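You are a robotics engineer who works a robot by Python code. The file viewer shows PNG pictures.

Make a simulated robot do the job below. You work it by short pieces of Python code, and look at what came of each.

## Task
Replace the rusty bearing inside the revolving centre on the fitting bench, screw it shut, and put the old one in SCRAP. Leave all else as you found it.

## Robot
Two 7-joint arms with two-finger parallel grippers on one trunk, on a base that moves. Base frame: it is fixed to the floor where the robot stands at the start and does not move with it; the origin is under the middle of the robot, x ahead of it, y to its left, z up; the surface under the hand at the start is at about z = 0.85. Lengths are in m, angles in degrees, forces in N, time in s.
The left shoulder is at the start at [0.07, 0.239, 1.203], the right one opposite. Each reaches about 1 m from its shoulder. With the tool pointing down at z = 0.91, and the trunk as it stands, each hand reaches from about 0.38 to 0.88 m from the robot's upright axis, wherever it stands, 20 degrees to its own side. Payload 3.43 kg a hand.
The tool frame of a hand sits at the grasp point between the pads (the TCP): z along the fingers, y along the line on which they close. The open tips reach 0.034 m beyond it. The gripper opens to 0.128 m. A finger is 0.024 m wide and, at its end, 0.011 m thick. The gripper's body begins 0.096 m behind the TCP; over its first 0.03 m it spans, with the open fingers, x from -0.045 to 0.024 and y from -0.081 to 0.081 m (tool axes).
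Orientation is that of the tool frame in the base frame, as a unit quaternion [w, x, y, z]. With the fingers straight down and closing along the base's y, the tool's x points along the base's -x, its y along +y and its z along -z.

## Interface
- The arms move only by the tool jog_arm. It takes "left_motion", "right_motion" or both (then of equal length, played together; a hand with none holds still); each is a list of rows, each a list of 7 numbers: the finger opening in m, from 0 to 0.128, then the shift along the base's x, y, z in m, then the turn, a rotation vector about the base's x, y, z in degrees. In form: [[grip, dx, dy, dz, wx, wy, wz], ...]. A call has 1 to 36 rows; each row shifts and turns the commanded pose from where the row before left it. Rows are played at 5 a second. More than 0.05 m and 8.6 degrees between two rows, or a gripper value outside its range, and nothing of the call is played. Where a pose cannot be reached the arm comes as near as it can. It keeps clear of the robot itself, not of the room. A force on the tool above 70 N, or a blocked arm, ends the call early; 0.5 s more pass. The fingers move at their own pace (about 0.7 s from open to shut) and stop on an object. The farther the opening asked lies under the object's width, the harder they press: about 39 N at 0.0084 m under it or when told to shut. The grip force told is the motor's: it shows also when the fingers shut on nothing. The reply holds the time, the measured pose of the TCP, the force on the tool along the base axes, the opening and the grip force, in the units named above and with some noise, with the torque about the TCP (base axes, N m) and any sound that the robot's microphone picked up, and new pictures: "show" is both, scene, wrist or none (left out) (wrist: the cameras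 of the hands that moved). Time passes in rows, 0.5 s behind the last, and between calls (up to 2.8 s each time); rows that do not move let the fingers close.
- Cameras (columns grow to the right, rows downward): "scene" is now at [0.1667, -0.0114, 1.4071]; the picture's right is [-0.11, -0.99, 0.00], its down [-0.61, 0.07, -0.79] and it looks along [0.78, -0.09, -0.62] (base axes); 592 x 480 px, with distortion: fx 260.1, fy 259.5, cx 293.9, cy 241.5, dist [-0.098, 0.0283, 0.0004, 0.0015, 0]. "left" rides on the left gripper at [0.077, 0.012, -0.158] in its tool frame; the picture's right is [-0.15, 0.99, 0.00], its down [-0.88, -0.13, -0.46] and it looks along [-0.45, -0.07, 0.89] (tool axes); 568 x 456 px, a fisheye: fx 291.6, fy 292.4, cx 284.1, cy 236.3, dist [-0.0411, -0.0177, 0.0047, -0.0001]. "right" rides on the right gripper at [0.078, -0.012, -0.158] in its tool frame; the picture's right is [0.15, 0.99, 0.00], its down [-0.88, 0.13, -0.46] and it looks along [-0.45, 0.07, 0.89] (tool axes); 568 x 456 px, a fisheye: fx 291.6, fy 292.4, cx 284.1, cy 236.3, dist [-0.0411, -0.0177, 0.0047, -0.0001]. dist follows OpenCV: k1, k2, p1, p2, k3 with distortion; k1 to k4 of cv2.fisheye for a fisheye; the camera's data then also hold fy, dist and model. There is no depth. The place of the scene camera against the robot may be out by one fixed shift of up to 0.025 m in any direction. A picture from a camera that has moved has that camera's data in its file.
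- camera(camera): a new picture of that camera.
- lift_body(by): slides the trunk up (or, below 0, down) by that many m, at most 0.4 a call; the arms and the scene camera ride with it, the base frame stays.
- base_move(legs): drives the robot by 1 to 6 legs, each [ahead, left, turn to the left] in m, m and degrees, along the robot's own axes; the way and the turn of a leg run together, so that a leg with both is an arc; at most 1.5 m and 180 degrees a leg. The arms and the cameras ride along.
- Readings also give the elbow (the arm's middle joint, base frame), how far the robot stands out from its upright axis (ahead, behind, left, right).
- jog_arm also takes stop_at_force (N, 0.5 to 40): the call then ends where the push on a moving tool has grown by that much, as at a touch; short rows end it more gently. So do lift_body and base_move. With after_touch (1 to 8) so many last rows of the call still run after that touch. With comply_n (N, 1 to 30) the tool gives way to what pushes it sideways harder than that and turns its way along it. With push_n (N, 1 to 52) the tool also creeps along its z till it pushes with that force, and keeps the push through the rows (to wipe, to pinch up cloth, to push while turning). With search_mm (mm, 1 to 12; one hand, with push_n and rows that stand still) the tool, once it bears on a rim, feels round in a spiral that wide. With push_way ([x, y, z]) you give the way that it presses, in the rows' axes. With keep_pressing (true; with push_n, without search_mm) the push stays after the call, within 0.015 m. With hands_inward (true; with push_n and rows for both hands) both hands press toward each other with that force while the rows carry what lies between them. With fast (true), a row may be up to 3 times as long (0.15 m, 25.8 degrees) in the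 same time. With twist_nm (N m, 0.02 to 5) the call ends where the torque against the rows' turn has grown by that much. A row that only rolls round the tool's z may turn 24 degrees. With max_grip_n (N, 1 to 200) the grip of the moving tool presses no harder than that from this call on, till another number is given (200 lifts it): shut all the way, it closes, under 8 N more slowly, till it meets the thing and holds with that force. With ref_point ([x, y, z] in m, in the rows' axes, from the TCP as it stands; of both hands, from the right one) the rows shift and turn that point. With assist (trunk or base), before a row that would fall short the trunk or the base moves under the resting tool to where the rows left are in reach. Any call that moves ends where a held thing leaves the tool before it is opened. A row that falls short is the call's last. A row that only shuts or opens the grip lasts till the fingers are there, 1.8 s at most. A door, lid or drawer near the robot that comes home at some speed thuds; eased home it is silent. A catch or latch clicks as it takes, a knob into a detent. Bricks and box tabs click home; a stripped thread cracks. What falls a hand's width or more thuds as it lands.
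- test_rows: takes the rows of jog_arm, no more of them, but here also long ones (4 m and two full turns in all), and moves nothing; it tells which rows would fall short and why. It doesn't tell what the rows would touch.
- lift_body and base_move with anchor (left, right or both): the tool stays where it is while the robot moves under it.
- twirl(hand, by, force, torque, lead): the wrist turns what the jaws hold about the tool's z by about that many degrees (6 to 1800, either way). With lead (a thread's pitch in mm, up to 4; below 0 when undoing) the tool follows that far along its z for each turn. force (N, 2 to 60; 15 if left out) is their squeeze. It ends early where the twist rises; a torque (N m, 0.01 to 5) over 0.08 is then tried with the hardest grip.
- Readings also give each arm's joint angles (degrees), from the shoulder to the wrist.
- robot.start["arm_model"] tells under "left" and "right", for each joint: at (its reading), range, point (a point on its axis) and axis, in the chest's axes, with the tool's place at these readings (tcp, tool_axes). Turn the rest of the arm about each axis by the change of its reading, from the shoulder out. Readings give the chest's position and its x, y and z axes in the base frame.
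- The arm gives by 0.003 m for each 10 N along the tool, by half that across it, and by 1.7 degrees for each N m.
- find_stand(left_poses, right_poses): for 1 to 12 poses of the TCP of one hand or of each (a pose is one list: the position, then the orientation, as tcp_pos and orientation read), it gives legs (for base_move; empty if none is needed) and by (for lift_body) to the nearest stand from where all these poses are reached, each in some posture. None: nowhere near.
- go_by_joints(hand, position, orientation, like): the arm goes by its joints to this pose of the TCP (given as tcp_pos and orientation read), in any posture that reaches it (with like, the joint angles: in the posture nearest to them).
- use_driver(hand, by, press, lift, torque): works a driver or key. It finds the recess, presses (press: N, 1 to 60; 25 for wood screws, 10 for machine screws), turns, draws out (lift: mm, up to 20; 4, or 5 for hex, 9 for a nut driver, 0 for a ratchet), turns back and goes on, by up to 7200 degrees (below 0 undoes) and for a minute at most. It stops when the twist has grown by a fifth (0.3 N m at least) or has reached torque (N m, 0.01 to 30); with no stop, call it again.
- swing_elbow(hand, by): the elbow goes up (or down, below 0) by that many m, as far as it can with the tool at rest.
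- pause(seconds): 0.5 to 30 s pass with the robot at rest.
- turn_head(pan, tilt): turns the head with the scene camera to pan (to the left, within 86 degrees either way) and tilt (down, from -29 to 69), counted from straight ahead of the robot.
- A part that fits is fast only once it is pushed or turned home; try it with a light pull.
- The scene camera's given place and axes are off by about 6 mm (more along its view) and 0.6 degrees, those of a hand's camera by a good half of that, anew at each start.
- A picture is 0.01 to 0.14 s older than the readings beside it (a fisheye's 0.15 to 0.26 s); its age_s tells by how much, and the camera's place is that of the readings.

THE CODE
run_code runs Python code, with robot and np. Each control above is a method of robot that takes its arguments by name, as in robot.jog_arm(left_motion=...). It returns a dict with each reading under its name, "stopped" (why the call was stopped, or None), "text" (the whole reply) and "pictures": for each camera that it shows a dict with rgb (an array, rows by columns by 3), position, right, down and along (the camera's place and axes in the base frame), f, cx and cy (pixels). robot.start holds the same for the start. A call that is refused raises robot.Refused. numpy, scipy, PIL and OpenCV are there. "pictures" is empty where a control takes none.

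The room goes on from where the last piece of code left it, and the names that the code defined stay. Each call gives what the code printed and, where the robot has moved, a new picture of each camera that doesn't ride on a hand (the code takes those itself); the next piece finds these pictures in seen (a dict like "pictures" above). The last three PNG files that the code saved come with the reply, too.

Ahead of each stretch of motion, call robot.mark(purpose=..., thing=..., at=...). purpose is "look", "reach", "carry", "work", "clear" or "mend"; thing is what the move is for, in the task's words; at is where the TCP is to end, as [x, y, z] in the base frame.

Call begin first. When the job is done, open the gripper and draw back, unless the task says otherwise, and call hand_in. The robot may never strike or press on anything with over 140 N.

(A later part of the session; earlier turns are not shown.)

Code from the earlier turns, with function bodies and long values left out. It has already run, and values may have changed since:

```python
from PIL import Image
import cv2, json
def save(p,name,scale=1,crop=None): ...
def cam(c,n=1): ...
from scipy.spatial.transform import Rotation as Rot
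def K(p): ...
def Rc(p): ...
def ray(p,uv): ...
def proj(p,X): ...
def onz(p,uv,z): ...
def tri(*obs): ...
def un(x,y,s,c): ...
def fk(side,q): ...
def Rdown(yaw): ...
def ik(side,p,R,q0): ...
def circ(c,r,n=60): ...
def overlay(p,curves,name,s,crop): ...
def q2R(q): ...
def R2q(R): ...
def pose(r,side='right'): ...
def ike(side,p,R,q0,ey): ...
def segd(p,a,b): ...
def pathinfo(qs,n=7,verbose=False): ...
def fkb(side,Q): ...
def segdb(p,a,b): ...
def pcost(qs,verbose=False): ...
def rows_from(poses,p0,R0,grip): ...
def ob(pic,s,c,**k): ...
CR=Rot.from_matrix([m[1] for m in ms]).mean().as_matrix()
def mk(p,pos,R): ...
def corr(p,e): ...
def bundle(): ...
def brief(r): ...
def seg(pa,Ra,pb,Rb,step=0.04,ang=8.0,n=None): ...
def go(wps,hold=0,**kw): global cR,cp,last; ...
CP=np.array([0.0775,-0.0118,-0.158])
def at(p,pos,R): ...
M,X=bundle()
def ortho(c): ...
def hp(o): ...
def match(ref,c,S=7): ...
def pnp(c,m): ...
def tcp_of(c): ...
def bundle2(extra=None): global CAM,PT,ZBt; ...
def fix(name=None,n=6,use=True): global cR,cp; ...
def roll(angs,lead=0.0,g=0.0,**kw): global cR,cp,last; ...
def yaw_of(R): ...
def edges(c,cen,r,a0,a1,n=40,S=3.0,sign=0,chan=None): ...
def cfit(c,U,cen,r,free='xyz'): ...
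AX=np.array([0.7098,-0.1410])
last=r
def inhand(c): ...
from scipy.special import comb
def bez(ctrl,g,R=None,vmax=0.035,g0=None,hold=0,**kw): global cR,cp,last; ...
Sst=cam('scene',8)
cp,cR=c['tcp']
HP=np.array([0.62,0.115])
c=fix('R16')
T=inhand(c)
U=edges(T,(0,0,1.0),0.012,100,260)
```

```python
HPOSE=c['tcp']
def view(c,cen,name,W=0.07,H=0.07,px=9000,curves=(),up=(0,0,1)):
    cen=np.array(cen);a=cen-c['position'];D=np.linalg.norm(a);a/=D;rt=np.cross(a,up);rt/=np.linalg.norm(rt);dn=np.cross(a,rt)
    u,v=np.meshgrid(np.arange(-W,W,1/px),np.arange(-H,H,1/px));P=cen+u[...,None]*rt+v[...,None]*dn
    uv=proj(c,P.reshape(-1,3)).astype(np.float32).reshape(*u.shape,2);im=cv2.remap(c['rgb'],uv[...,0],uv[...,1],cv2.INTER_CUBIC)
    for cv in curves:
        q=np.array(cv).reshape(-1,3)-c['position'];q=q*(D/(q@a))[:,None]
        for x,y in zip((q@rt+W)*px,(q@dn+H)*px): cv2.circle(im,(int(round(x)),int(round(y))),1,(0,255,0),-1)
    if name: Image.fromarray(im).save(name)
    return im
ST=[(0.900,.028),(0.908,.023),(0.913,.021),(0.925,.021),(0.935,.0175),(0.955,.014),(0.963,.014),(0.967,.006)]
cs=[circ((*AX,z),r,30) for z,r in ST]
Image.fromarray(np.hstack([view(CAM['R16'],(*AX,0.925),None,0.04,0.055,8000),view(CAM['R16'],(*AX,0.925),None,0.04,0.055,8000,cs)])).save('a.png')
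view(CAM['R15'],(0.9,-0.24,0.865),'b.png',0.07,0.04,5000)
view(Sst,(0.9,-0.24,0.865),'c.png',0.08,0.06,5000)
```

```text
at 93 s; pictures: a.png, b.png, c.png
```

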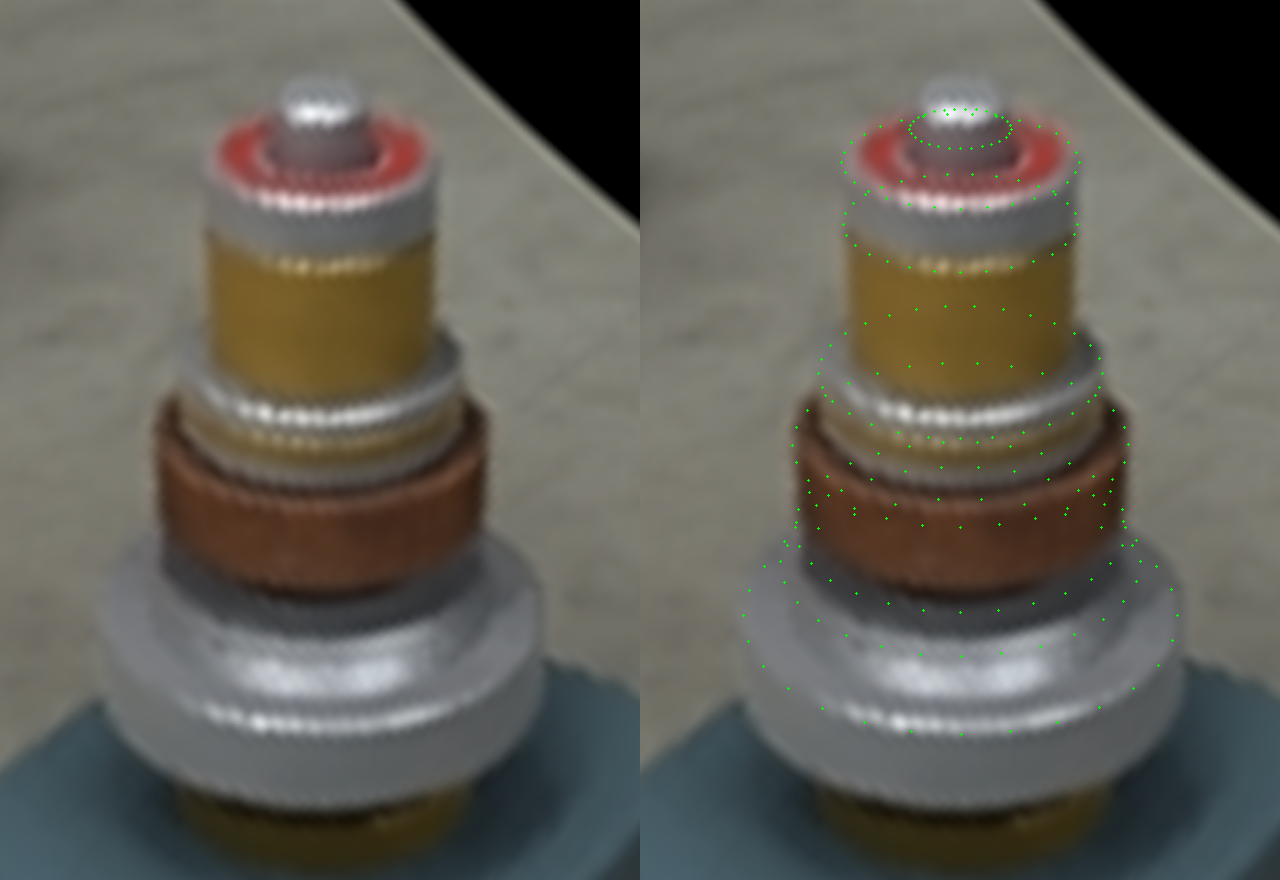

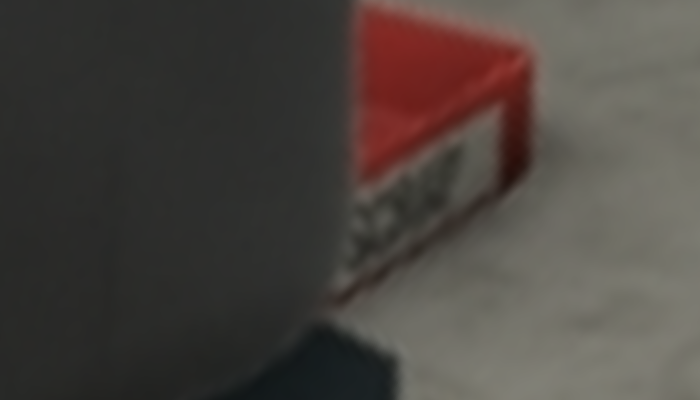

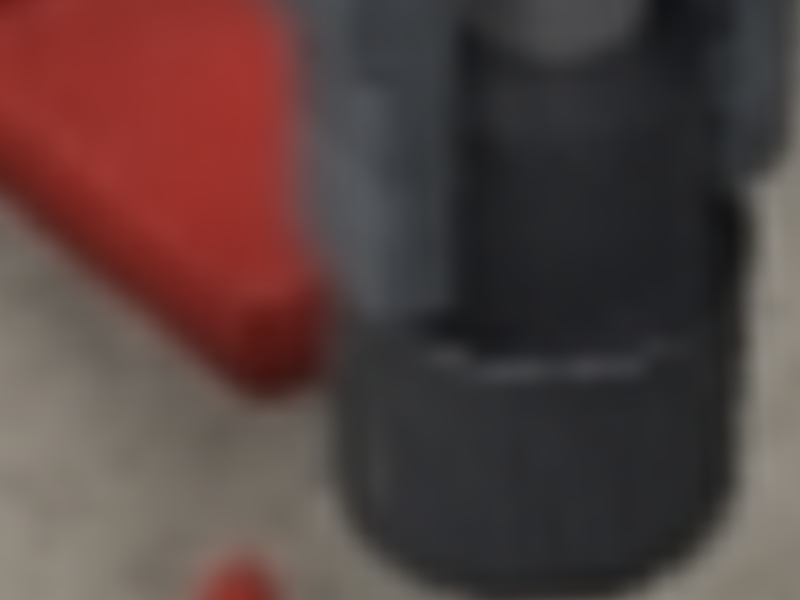

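```python
cp,cR=HPOSE[0].copy(),Rdown(0)
robot.mark(purpose='clear',thing='housing of the revolving centre',at=[*cp[:2],1.07])
h=cp.copy()
r=go([(h+[0,0,-0.002],None,0.0,0.001),(h+[0,0,-0.002],None,0.056,0.01),(h+[0,0,0.01],None,0.056,0.02),(h+[0,0,0.125],None,0.056,0.03)])
c=fix('R17')
U=edges(c,(*h[:2],1.015),0.0095,0,360);print(cfit(c,U,(*h[:2],1.015),0.0095,'xyr'))
robot.mark(purpose='reach',thing='small red bearing',at=[*AX,0.9925])
r=bez([(h[0],h[1]-0.01,1.11),(*AX,1.11),(*AX,1.012)],0.040,Rdown(0),g0=0.056,hold=1)
c=fix('R18',use=False)
ST=[(0.9285,.021),(0.9385,.0175),(0.9645,.014)]
view(c,(*AX,0.95),'a.png',0.05,0.05,9000,[circ((*AX,z),r,30) for z,r in ST])
```

```text
t 96.3 stop None p [0.619  0.1178 1.0582] dp_mm [-0.1  2.3 -0.9] dR [-0.11  0.    0.  ] F [-1.0, -0.4, 0.3] T [0.03, 0.02, 0.01] w 0.0564 g 0.0 el [0.6299, -0.1933, 1.4233]
fix n 340 rms 0.08 p [0.6182 0.1168 1.0593] vs cmd [-0.9  1.3  0.2] vs read [-0.8 -1.   1.1] dR [-0.11  0.06  0.08]
(array([0.619 , 0.1153, 1.015 , 0.0092]), 0.09)
t 100.3 stop None p [ 0.7129 -0.1418  1.0095] dp_mm [ 3.1 -0.8 -2.5] dR [-0.34 -0.11  0.  ] F [0.1, 0.0, -0.1] T [0.01, 0.01, 0.0] w 0.0395 g 0.0 el [0.5206, -0.3984, 1.3619]
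fix n 377 rms 0.09 p [ 0.7115 -0.1426  1.0098] vs cmd [ 1.7 -1.6 -2.2] vs read [-1.4 -0.8  0.3] dR [-0.42 -0.08  0.1 ]
at 100 s; pictures: scene, a.png
```

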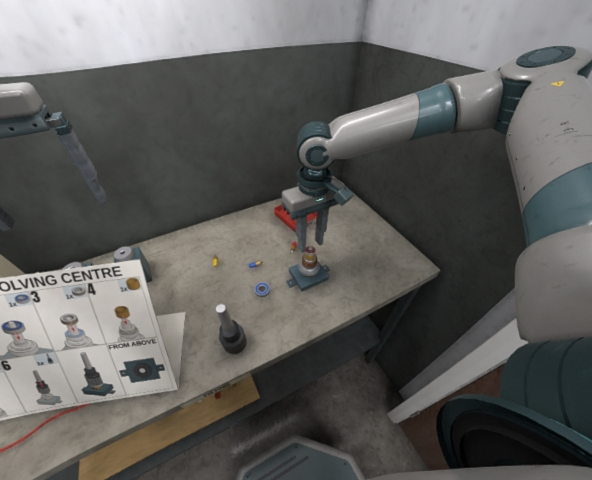

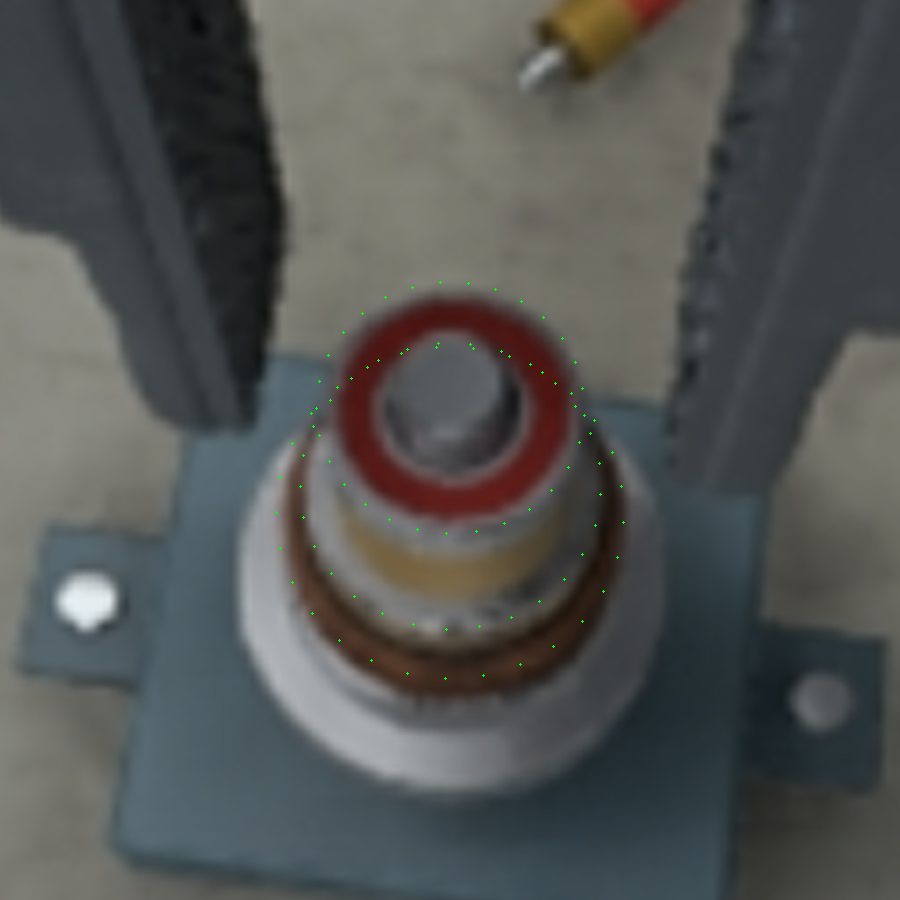

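```python
RED=(1,-.5,-.5)
U=edges(c,(*AX,0.9645),0.012,0,360,60,sign=-1,chan=RED);print(cfit(c,U,(*AX,0.9645),0.012,'xyr'))
for n in('R16','R17'):
    U=edges(CAM[n],(*AX,0.9645),0.012,20,220,60,S=2,sign=-1,chan=RED);print(cfit(CAM[n],U,(*AX,0.9645),0.012,'xyr'))
cp,cR=c['tcp']
r=go([([*AX,0.9925],Rdown(0),0.040,0.006)],hold=1)
c=fix('R19',use=False)
view(c,(*AX,0.95),'a.png',0.05,0.05,9000)
save(cam('left',4),'c.png',10,(20,120,120,200))
```

```text
(array([ 0.7094, -0.1414,  0.9645,  0.012 ]), 0.08)
(array([ 0.7082, -0.1383,  0.9645,  0.0118]), 0.19)
(array([ 0.709 , -0.1399,  0.9645,  0.012 ]), 0.11)
t 101.3 stop None p [ 0.7093 -0.1398  0.9921] dp_mm [-0.5  1.2 -0.4] dR [ 0.   -0.23 -0.57] F [-0.2, 0.6, 0.0] T [-0.05, 0.02, 0.02] w 0.0395 g 0.0 el [0.521, -0.3978, 1.3545]
fix n 364 rms 0.08 p [ 0.7093 -0.1395  0.9934] vs cmd [-0.5  1.5  0.9] vs read [0.  0.3 1.3] dR [ 0.02 -0.17 -0.39]
at 101 s; pictures: scene, a.png, c.png
```

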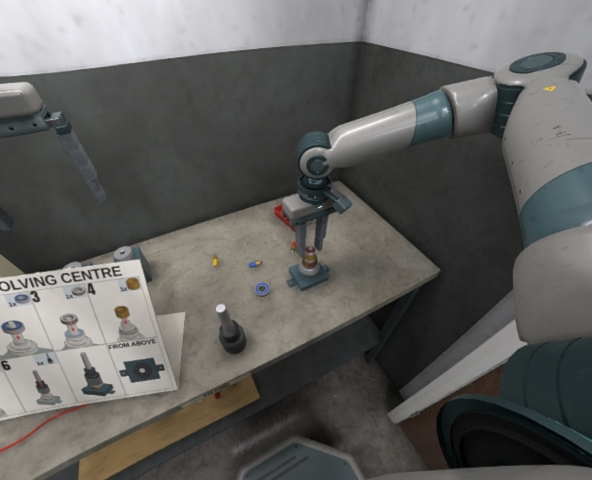

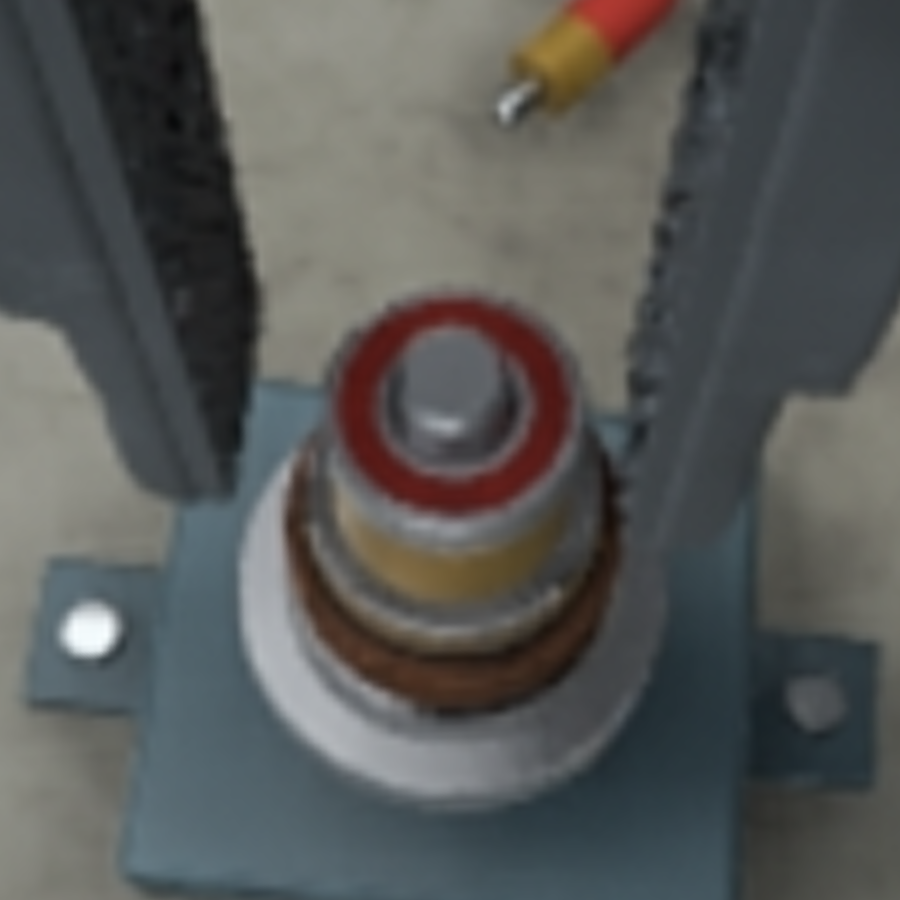

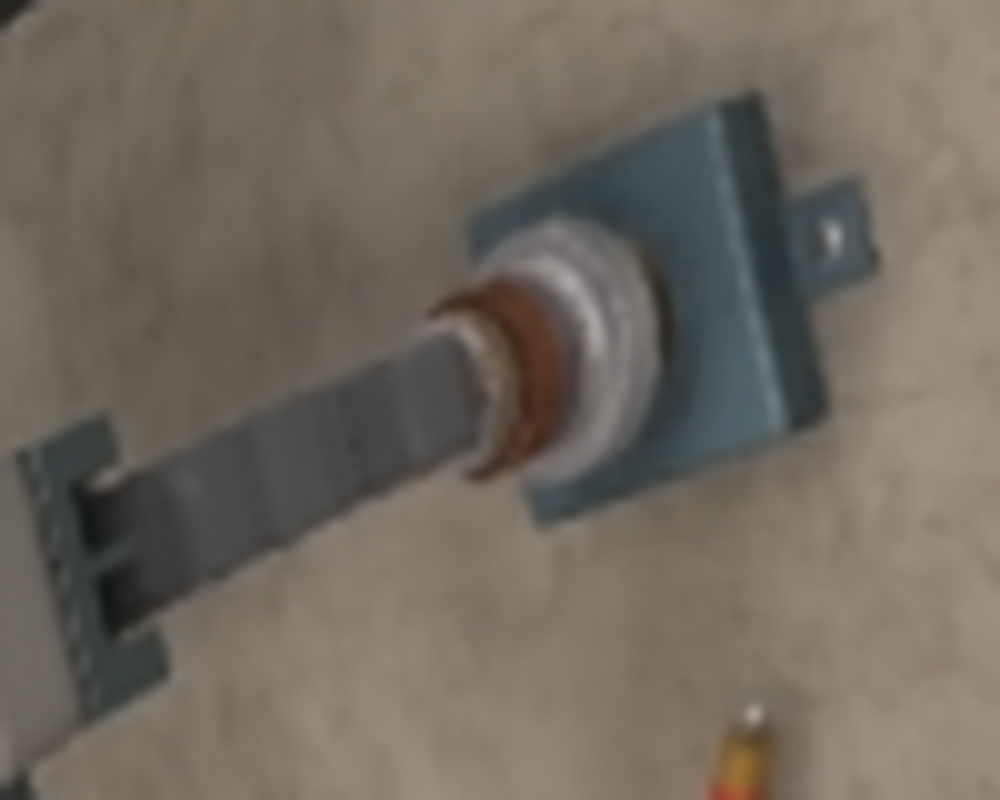

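```python
last=robot.pause(seconds=0.5);c=fix(use=False)
cp=c['tcp'][0].copy()
AX=np.array([0.7098,-0.1411])
r=go([([*AX,0.9912],None,0.034,0.006)],hold=1)
c=fix(use=False)
```

```text
fix n 363 rms 0.08 p [ 0.7095 -0.1391  0.9928] vs cmd [-0.3  1.9  0.3] vs read [0.5 0.8 0.5] dR [ 0.07 -0.27 -0.37]
t 102.5 stop None p [ 0.7116 -0.1419  0.9906] dp_mm [ 1.8 -0.8 -0.6] dR [ 0.   -0.11 -0.57] F [0.5, -0.5, 0.3] T [0.03, 0.01, 0.03] w 0.0346 g 0.3 el [0.5191, -0.3961, 1.3519]
fix n 363 rms 0.09 p [ 0.7099 -0.1416  0.9916] vs cmd [ 0.1 -0.5  0.4] vs read [-1.7  0.3  1. ] dR [ 0.12 -0.19 -0.36]
at 102 s; pictures: scene
```

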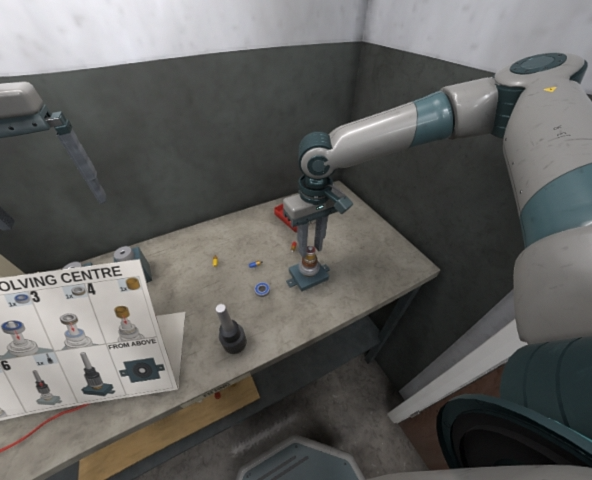

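```python
def grip(g,hold=1,**kw):
    global last
    last=robot.jog_arm(right_motion=[[g,0,0,0,0,0,0]]*(1+hold),**kw);brief(last);return last
grip(0.0)
c=fix('R20',use=False);G_red=c['tcp']
robot.mark(purpose='carry',thing='small red bearing',at=[0.615,-0.09,0.886])
r=go([(cp+[0,0,0.008],None,0.0,0.002),(cp+[0,0,0.03],None,0.0,0.005)],hold=1,stop_at_force=20)
c=fix('R21',use=False)
a=view(c,(*AX,0.985),None,0.04,0.05,8000);b=view(CAM['R20'],(*AX,0.955),None,0.04,0.05,8000);Image.fromarray(np.hstack([b,a])).save('a.png')
save(cam('left',4),'c.png',10,(20,120,120,200))
```

```text
t 103.2 stop None p [ 0.7114 -0.1414  0.9904] dp_mm [ 1.6 -0.3 -0.8] dR [ 0.11 -0.11 -0.57] F [1.3, 0.4, -0.1] T [0.03, -0.04, 0.0] w 0.0259 g 39.2 el [0.5191, -0.3961, 1.3519]
    left_mean force : [-0.34, 0.01, 0.39]
    right_mean force : [0.42, 0.53, 0.05]
fix n 365 rms 0.09 p [ 0.7098 -0.1414  0.9907] vs cmd [ 0.  -0.3 -0.5] vs read [-1.6  0.   0.3] dR [ 0.21 -0.17 -0.38]
t 105.8 stop None p [ 0.7114 -0.1401  1.0218] dp_mm [1.6 1.  0.6] dR [ 0.11 -0.11 -0.57] F [-0.5, -0.5, -0.7] T [0.01, -0.01, 0.03] w 0.0259 g 38.7 el [0.5135, -0.3999, 1.365]
fix n 378 rms 0.09 p [ 0.7108 -0.1419  1.0224] vs cmd [ 1.  -0.8  1.2] vs read [-0.6 -1.8  0.6] dR [ 0.19 -0.13 -0.4 ]
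at 106 s; pictures: scene, a.png, c.png
```

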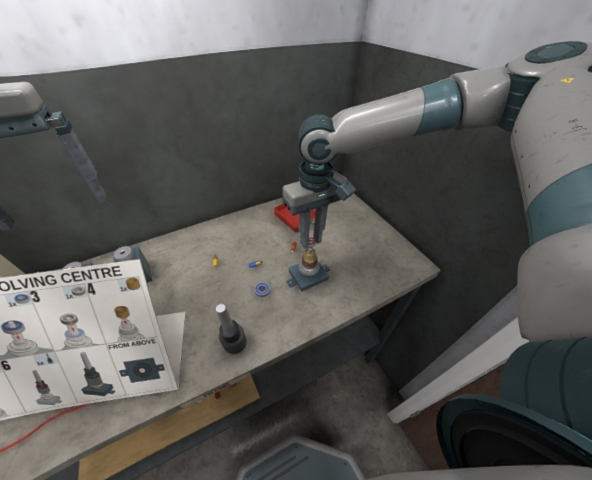

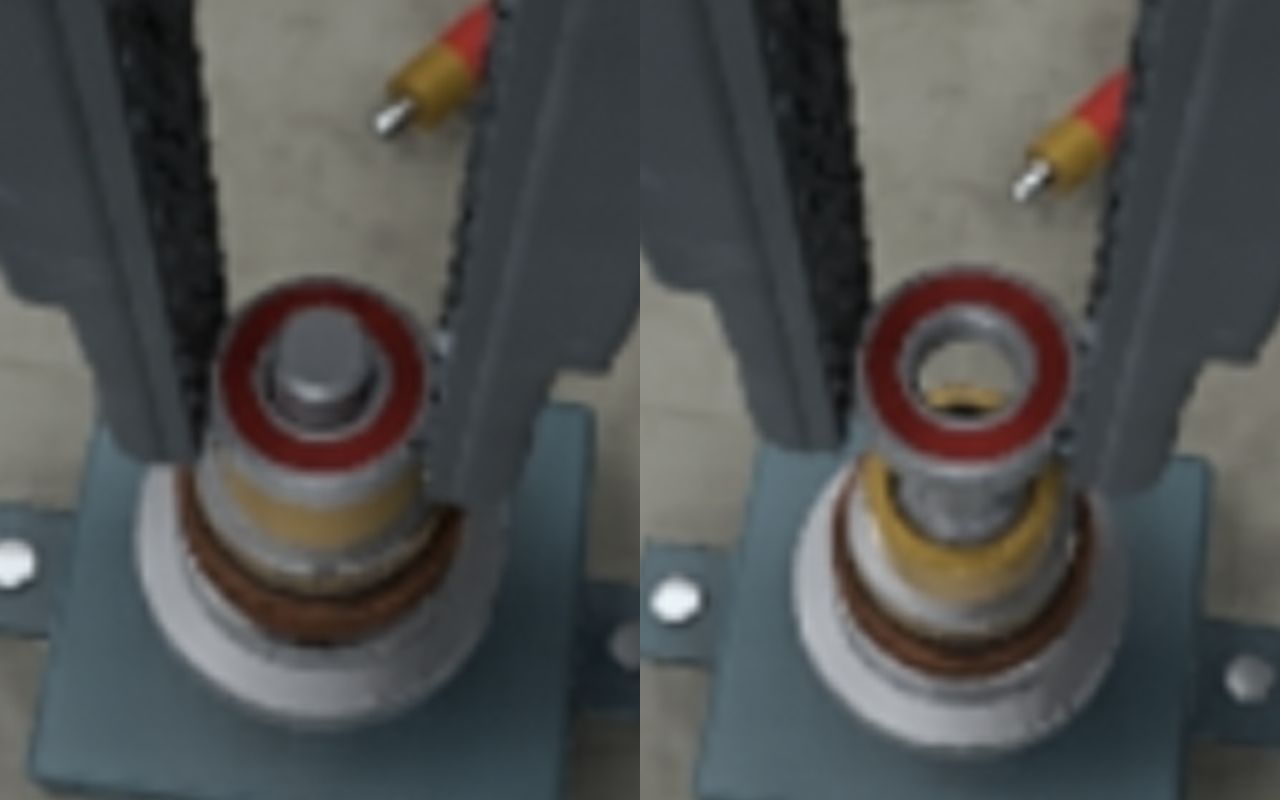

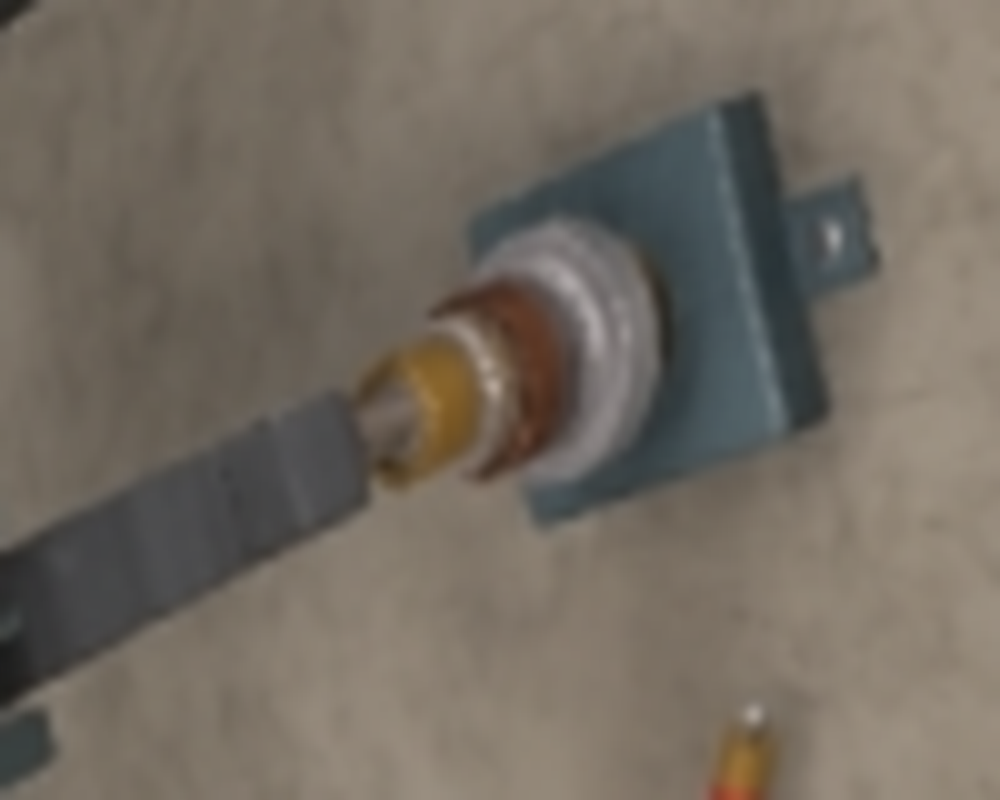

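```python
PARK={}
def park(name,xy,zt,gopen):
    global cp,cR
    robot.mark(purpose='carry',thing=name,at=[*xy,zt])
    bez([(*xy,cp[2]+0.005),(*xy,zt+0.06),(*xy,zt+0.009)],0.0,Rdown(0))
    c=fix()
    r=go([([*cp[:2],zt-0.004],None,0.0,0.0012)],stop_at_force=3)
    c=fix();PARK[name]=c['tcp'][0].copy()
    assert r['stopped'] and abs(cp[2]-zt)<0.003
    robot.mark(purpose='clear',thing=name,at=[*xy,zt+0.03])
    grip(gopen,0)
    return c
cp,cR=c['tcp']
c=park('small red bearing',(0.615,-0.09),0.8851,0.040)
robot.mark(purpose='reach',thing='brass spacer',at=[*AX,0.975])
bez([(*cp[:2],0.98),(*cp[:2],1.05),(*AX,1.06),(*AX,1.015)],0.040,Rdown(0),hold=3)
c=fix('R22',use=False)
view(c,(*AX,0.95),'a.png',0.05,0.05,9000,[circ((*AX,0.9553),0.014,30),circ((*AX,0.9705),0.005,20)])
```

```text
t 107.9 stop None p [ 0.614  -0.0893  0.8924] dp_mm [-1.   0.7 -1.7] dR [ 0.34  0.11 -0.11] F [0.3, 1.1, -0.1] T [-0.03, 0.01, -0.01] w 0.0259 g 38.7 el [0.5449, -0.3869, 1.2849]
fix n 167 rms 0.14 p [ 0.6136 -0.0906  0.8949] vs cmd [-1.4 -0.6  0.8] vs read [-0.4 -1.3  2.5] dR [0.22 0.24 0.05]
t 110.5 stop stopped in row 10 (right hand): the force on the tool changed by as much as was asked; the commanded pose now lies on the row's line, as far along as the tool got p [ 0.6149 -0.0898  0.8845] dp_mm [1.3 0.8 3.4] dR [ 0.34  0.11 -0.11] F [-0.2, -0.4, 0.1] T [-0.02, 0.0, 0.05] w 0.0259 g 39.1 el [0.5413, -0.3826, 1.2769]
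    stopped in row 10 (right hand) : the force on the tool changed by as much as was asked; the commanded pose now lies on the row's line, as far along as the tool got
fix n 172 rms 0.13 p [ 0.6147 -0.0907  0.8851] vs cmd [-0.2 -0.9  0.6] vs read [-0.2 -0.9  0.6] dR [0.24 0.18 0.12]
t 111.0 stop None p [ 0.615  -0.0898  0.8845] dp_mm [ 0.3  0.9 -0.6] dR [ 0.34  0.23 -0.11] F [0.2, 0.4, -0.4] T [-0.01, -0.01, -0.01] w 0.0401 g 0.1 el [0.5413, -0.3826, 1.2769]
    left_mean force : [-0.4, -0.29, -0.13]
    right_mean force : [-0.09, 0.14, -0.19]
t 113.9 stop None p [ 0.7099 -0.1417  1.0144] dp_mm [ 0.1 -0.6 -0.6] dR [-0.11 -0.    0.  ] F [-0.2, -1.0, 0.3] T [-0.01, 0.01, -0.03] w 0.0401 g 0.1 el [0.5168, -0.4049, 1.3487]
    left_mean force : [0.46, -0.13, 0.22]
    right_mean force : [-0.38, -0.18, -0.07]
fix n 365 rms 0.07 p [ 0.7097 -0.1409  1.0147] vs cmd [-0.1  0.2 -0.3] vs read [-0.2  0.8  0.3] dR [-0.13  0.05  0.13]
at 114 s; pictures: scene, a.png
```

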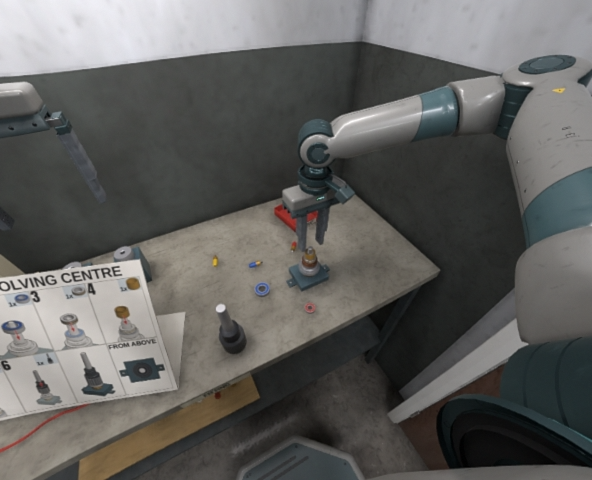

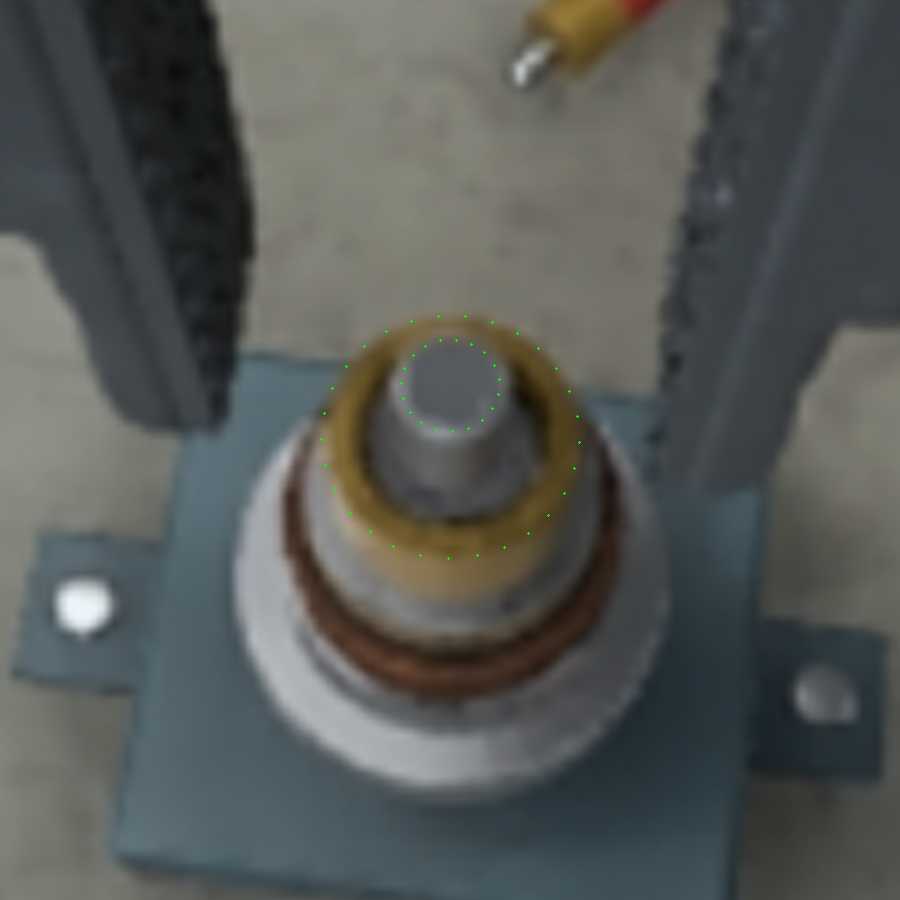

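```python
def take(name,zg,gopen,zup,dest,tag):
    global cp,cR
    go([([*AX,zg],None,gopen,0.012)],hold=1)
    c=fix()
    if np.abs(cp-[*AX,zg]).max()>0.0011: go([([*AX,zg],None,gopen,0.012)],hold=1)
    grip(0.0)
    c=fix(tag+'g');G=c['tcp']
    robot.mark(purpose='carry',thing=name,at=dest)
    r=go([(cp+[-0.0004,0.0004,0.006],None,0.0,0.002),([cp[0]-0.0006,cp[1]+0.0006,zup],None,0.0,0.005)],hold=1,stop_at_force=20)
    c=fix(tag+'u')
    a=view(c,(*AX,cp[2]-0.035),None,0.04,0.05,8000);b=view(CAM[tag+'g'],(*AX,zg-0.035),None,0.04,0.05,8000);Image.fromarray(np.hstack([b,a])).save('a.png')
    save(cam('left',4),'c.png',10,(20,120,120,200))
    return G
cp=c['tcp'][0].copy()
G_sp=take('brass spacer',0.975,0.040,1.022,[0.615,-0.015,0.8875],'sp')
```

```text
t 115.2 stop None p [ 0.7112 -0.139   0.9755] dp_mm [1.4 2.1 0.5] dR [-0.23 -0.    0.  ] F [-0.1, 0.5, 0.0] T [0.01, 0.0, 0.01] w 0.0401 g 0.0 el [0.5257, -0.4008, 1.3297]
fix n 335 rms 0.09 p [ 0.709  -0.1399  0.9764] vs cmd [-0.8  1.2  1.4] vs read [-2.2 -0.9  0.9] dR [-0.19  0.12  0.12]
t 115.7 stop None p [ 0.7107 -0.1405  0.9727] dp_mm [ 0.9  0.6 -2.3] dR [-0.23 -0.    0.  ] F [0.4, -0.1, 0.7] T [0.01, -0.01, 0.02] w 0.0401 g 0.1 el [0.5247, -0.3997, 1.3304]
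t 116.4 stop None p [ 0.7109 -0.1406  0.9726] dp_mm [ 1.1  0.5 -2.4] dR [-0.11  0.11  0.  ] F [-0.4, 0.3, -0.1] T [0.02, 0.0, 0.0] w 0.0261 g 38.6 el [0.5256, -0.3996, 1.3315]
    left_mean force : [0.04, 0.28, 0.05]
    right_mean force : [-0.33, 0.17, 0.01]
fix n 344 rms 0.09 p [ 0.7096 -0.1414  0.9738] vs cmd [-0.2 -0.3 -1.2] vs read [-1.3 -0.8  1.2] dR [-0.12  0.12  0.16]
t 119.5 stop None p [ 0.7106 -0.142   1.0214] dp_mm [ 1.6 -1.2 -0.6] dR [-0.11  0.11  0.  ] F [0.1, -0.8, -0.6] T [0.01, -0.06, 0.01] w 0.0261 g 38.8 el [0.515, -0.4037, 1.3535]
fix n 362 rms 0.08 p [ 0.7103 -0.1419  1.0198] vs cmd [ 1.3 -1.1 -2.2] vs read [-0.3  0.1 -1.6] dR [-0.12  0.07  0.16]
at 119 s; pictures: scene, a.png, c.png
```

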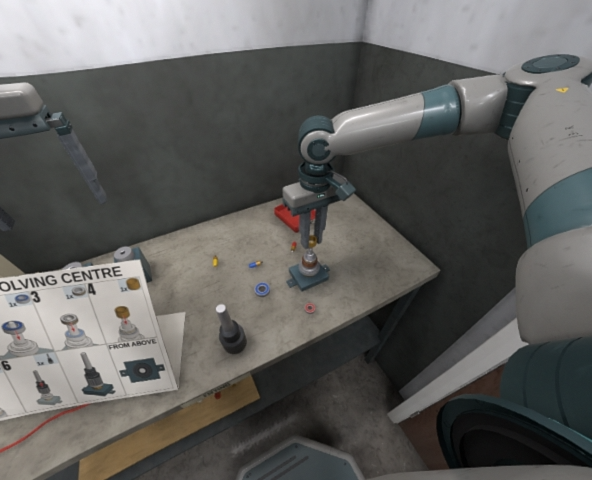

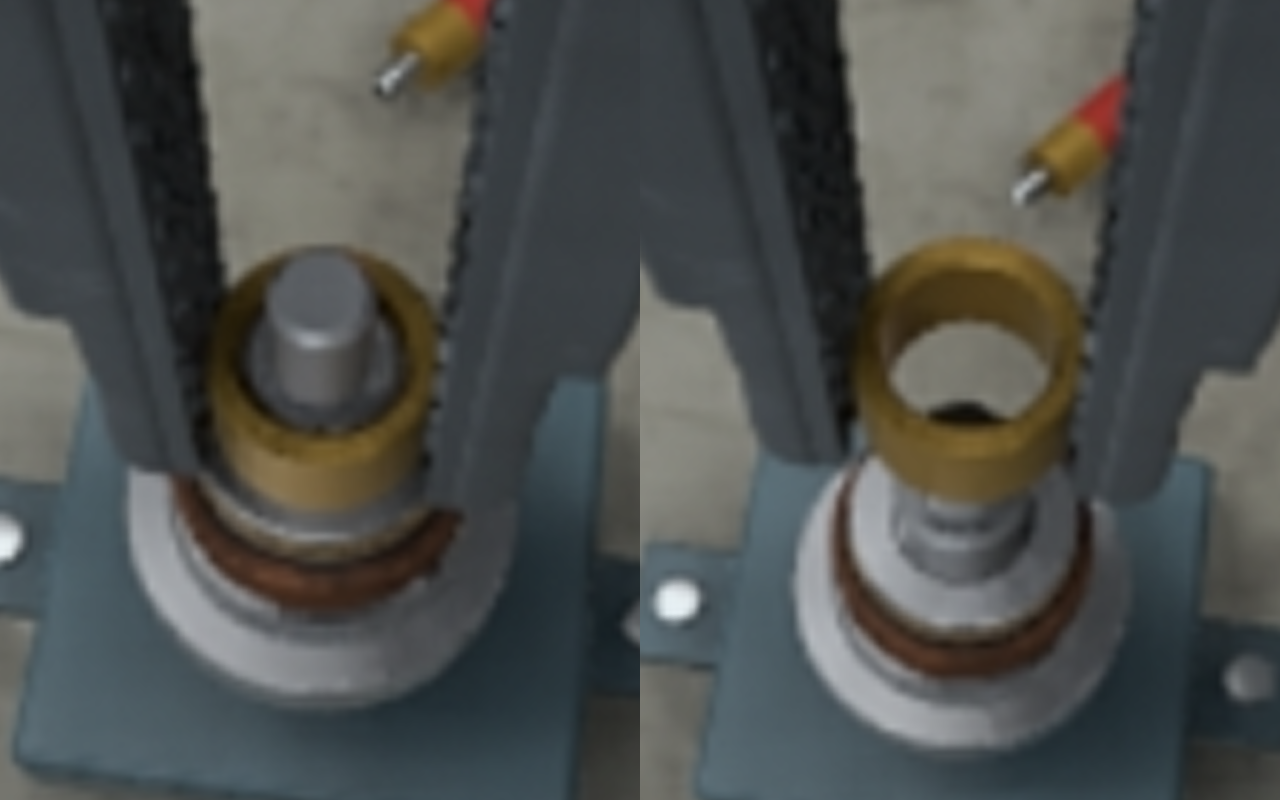

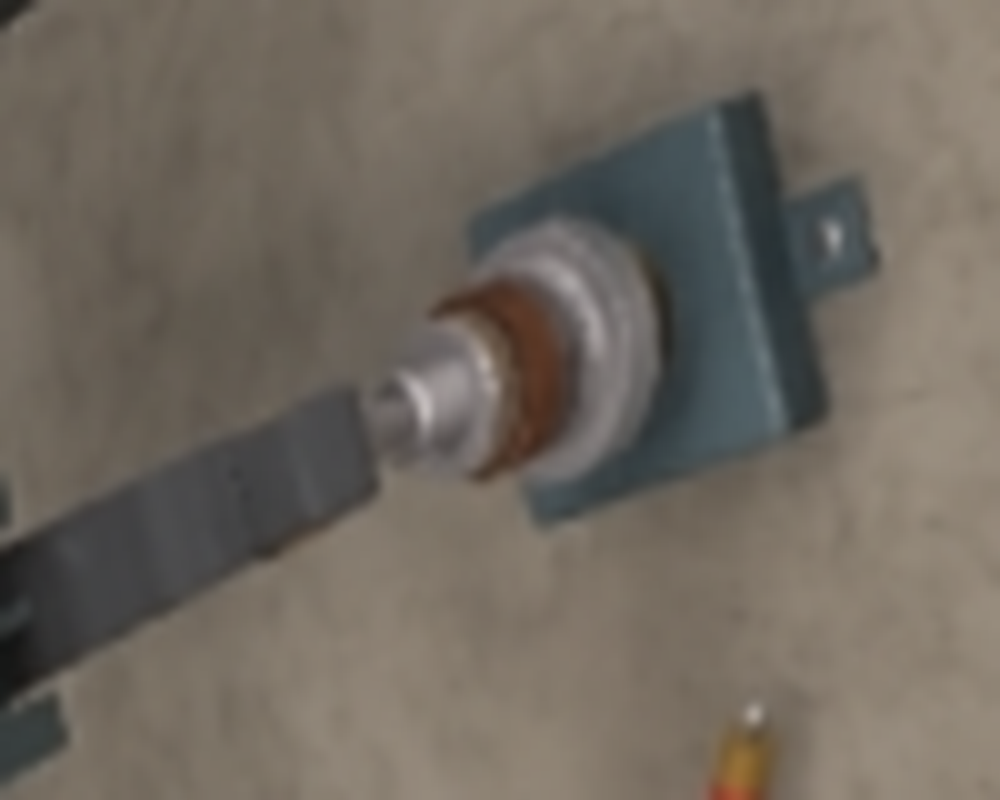

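```python
def take(name,zg,gopen,zup,dest,tag):
    global cp,cR
    go([([*AX,zg],None,gopen,0.012)],hold=3)
    c=fix()
    if np.abs(cp-[*AX,zg]).max()>0.0011: go([([*AX,zg],None,gopen,0.012)],hold=1)
    assert abs(last['right_contact_force'][2])<3
    grip(0.0)
    c=fix(tag+'g');G=c['tcp']
    robot.mark(purpose='carry',thing=name,at=dest)
    r=go([(cp+[-0.0004,0.0004,0.006],None,0.0,0.002),([cp[0]-0.0006,cp[1]+0.0006,zup],None,0.0,0.005)],hold=2,stop_at_force=20)
    c=fix(tag+'u')
    a=view(c,(*AX,cp[2]-0.035),None,0.04,0.05,8000);b=view(CAM[tag+'g'],(*AX,zg-0.035),None,0.04,0.05,8000);Image.fromarray(np.hstack([b,a])).save('a.png')
    save(cam('left',4),'c.png',10,(20,120,120,200))
    return G
c=park('brass spacer',(0.615,-0.02),0.8862,0.040)
robot.mark(purpose='reach',thing='thrust ring',at=[*AX,0.9632])
bez([(*cp[:2],0.98),(*cp[:2],1.05),(*AX,1.06),(*AX,1.015)],0.047,Rdown(0),g0=0.040,hold=3)
c=fix('R23')
G_th=take('thrust ring',0.9632,0.047,1.022,[0.667,-0.03,0.8856],'th')
```

```text
t 122.0 stop None p [ 0.6152 -0.02    0.8962] dp_mm [0.2 0.  1. ] dR [-0.23  0.11  0.  ] F [-0.1, -0.3, -0.2] T [-0.01, -0.04, -0.01] w 0.0261 g 38.8 el [0.5948, -0.3204, 1.2861]
fix n 168 rms 0.13 p [ 0.6147 -0.0205  0.8993] vs cmd [-0.3 -0.5  4.1] vs read [-0.5 -0.5  3.1] dR [-0.16  0.17  0.14]
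t 125.3 stop stopped in row 14 (right hand): the force on the tool changed by as much as was asked; the commanded pose now lies on the row's line, as far along as the tool got p [ 0.6143 -0.019   0.8854] dp_mm [-0.4  1.5  3.2] dR [-0.11  0.11  0.  ] F [-0.5, -0.8, 0.1] T [0.03, 0.01, -0.01] w 0.0261 g 39.5 el [0.5962, -0.3197, 1.2764]
    stopped in row 14 (right hand) : the force on the tool changed by as much as was asked; the commanded pose now lies on the row's line, as far along as the tool got
fix n 151 rms 0.12 p [ 0.6146 -0.0206  0.886 ] vs cmd [ 0.3 -1.6  0.6] vs read [ 0.3 -1.6  0.6] dR [-0.17  0.13  0.16]
t 125.6 stop None p [ 0.6142 -0.0189  0.8854] dp_mm [-0.4  1.7 -0.6] dR [-0.11  0.34  0.11] F [0.4, 0.5, -0.1] T [-0.03, 0.0, -0.01] w 0.0402 g 0.0 el [0.5962, -0.3197, 1.2764]
    left_mean force : [0.13, 0.02, 0.35]
    right_mean force : [-0.07, -0.09, 0.19]
t 128.7 stop None p [ 0.709  -0.1401  1.0133] dp_mm [-0.8  1.  -1.7] dR [-0.    0.23  0.11] F [1.0, -0.4, 0.7] T [-0.03, -0.01, 0.01] w 0.0471 g 0.1 el [0.5151, -0.403, 1.3464]
    left_mean force : [-0.3, 0.19, 0.06]
    right_mean force : [0.31, 0.11, 0.2]
fix n 338 rms 0.07 p [ 0.7095 -0.1407  1.0134] vs cmd [-0.3  0.4 -1.6] vs read [ 0.5 -0.6  0.1] dR [-0.02  0.12  0.18]
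t 130.4 stop None p [ 0.7111 -0.1413  0.9641] dp_mm [ 1.3 -0.2  0.9] dR [-0.   -0.11  0.  ] F [0.2, -0.2, -0.4] T [-0.01, 0.01, -0.02] w 0.0471 g 0.0 el [0.5278, -0.4001, 1.3219]
    left_mean force : [0.19, -0.18, -0.11]
    right_mean force : [0.37, 0.09, -0.28]
fix n 317 rms 0.08 p [ 0.7102 -0.1412  0.9641] vs cmd [ 0.4 -0.1  0.9] vs read [-0.9  0.1 -0. ] dR [-0.05  0.08  0.18]
t 131.7 stop None p [ 0.7115 -0.1416  0.9639] dp_mm [ 1.3 -0.4 -0.2] dR [0.11 0.11 0.11] F [-0.9, 0.3, 0.8] T [0.01, 0.01, 0.03] w 0.033 g 38.9 el [0.5278, -0.4001, 1.3219]
    left_mean force : [-0.21, 0.04, -0.32]
    right_mean force : [-0.32, -0.02, 0.21]
fix n 314 rms 0.08 p [ 0.7104 -0.1415  0.9639] vs cmd [ 0.3 -0.2 -0.1] vs read [-1.1  0.1  0. ] dR [0.05 0.21 0.2 ]
t 135.4 stop None p [ 0.7106 -0.1405  1.0218] dp_mm [ 0.8  0.4 -0.2] dR [-0.    0.11  0.11] F [0.0, 1.0, -1.1] T [0.04, -0.03, 0.01] w 0.033 g 39.3 el [0.5165, -0.4023, 1.355]
    left_mean force : [-0.37, 0.08, -0.25]
    right_mean force : [-0.42, -0.13, -0.4]
fix n 350 rms 0.07 p [ 0.7098 -0.1404  1.0211] vs cmd [-0.1  0.4 -0.9] vs read [-0.8  0.1 -0.7] dR [0.03 0.2  0.21]
at 135 s; pictures: scene, a.png, c.png
```

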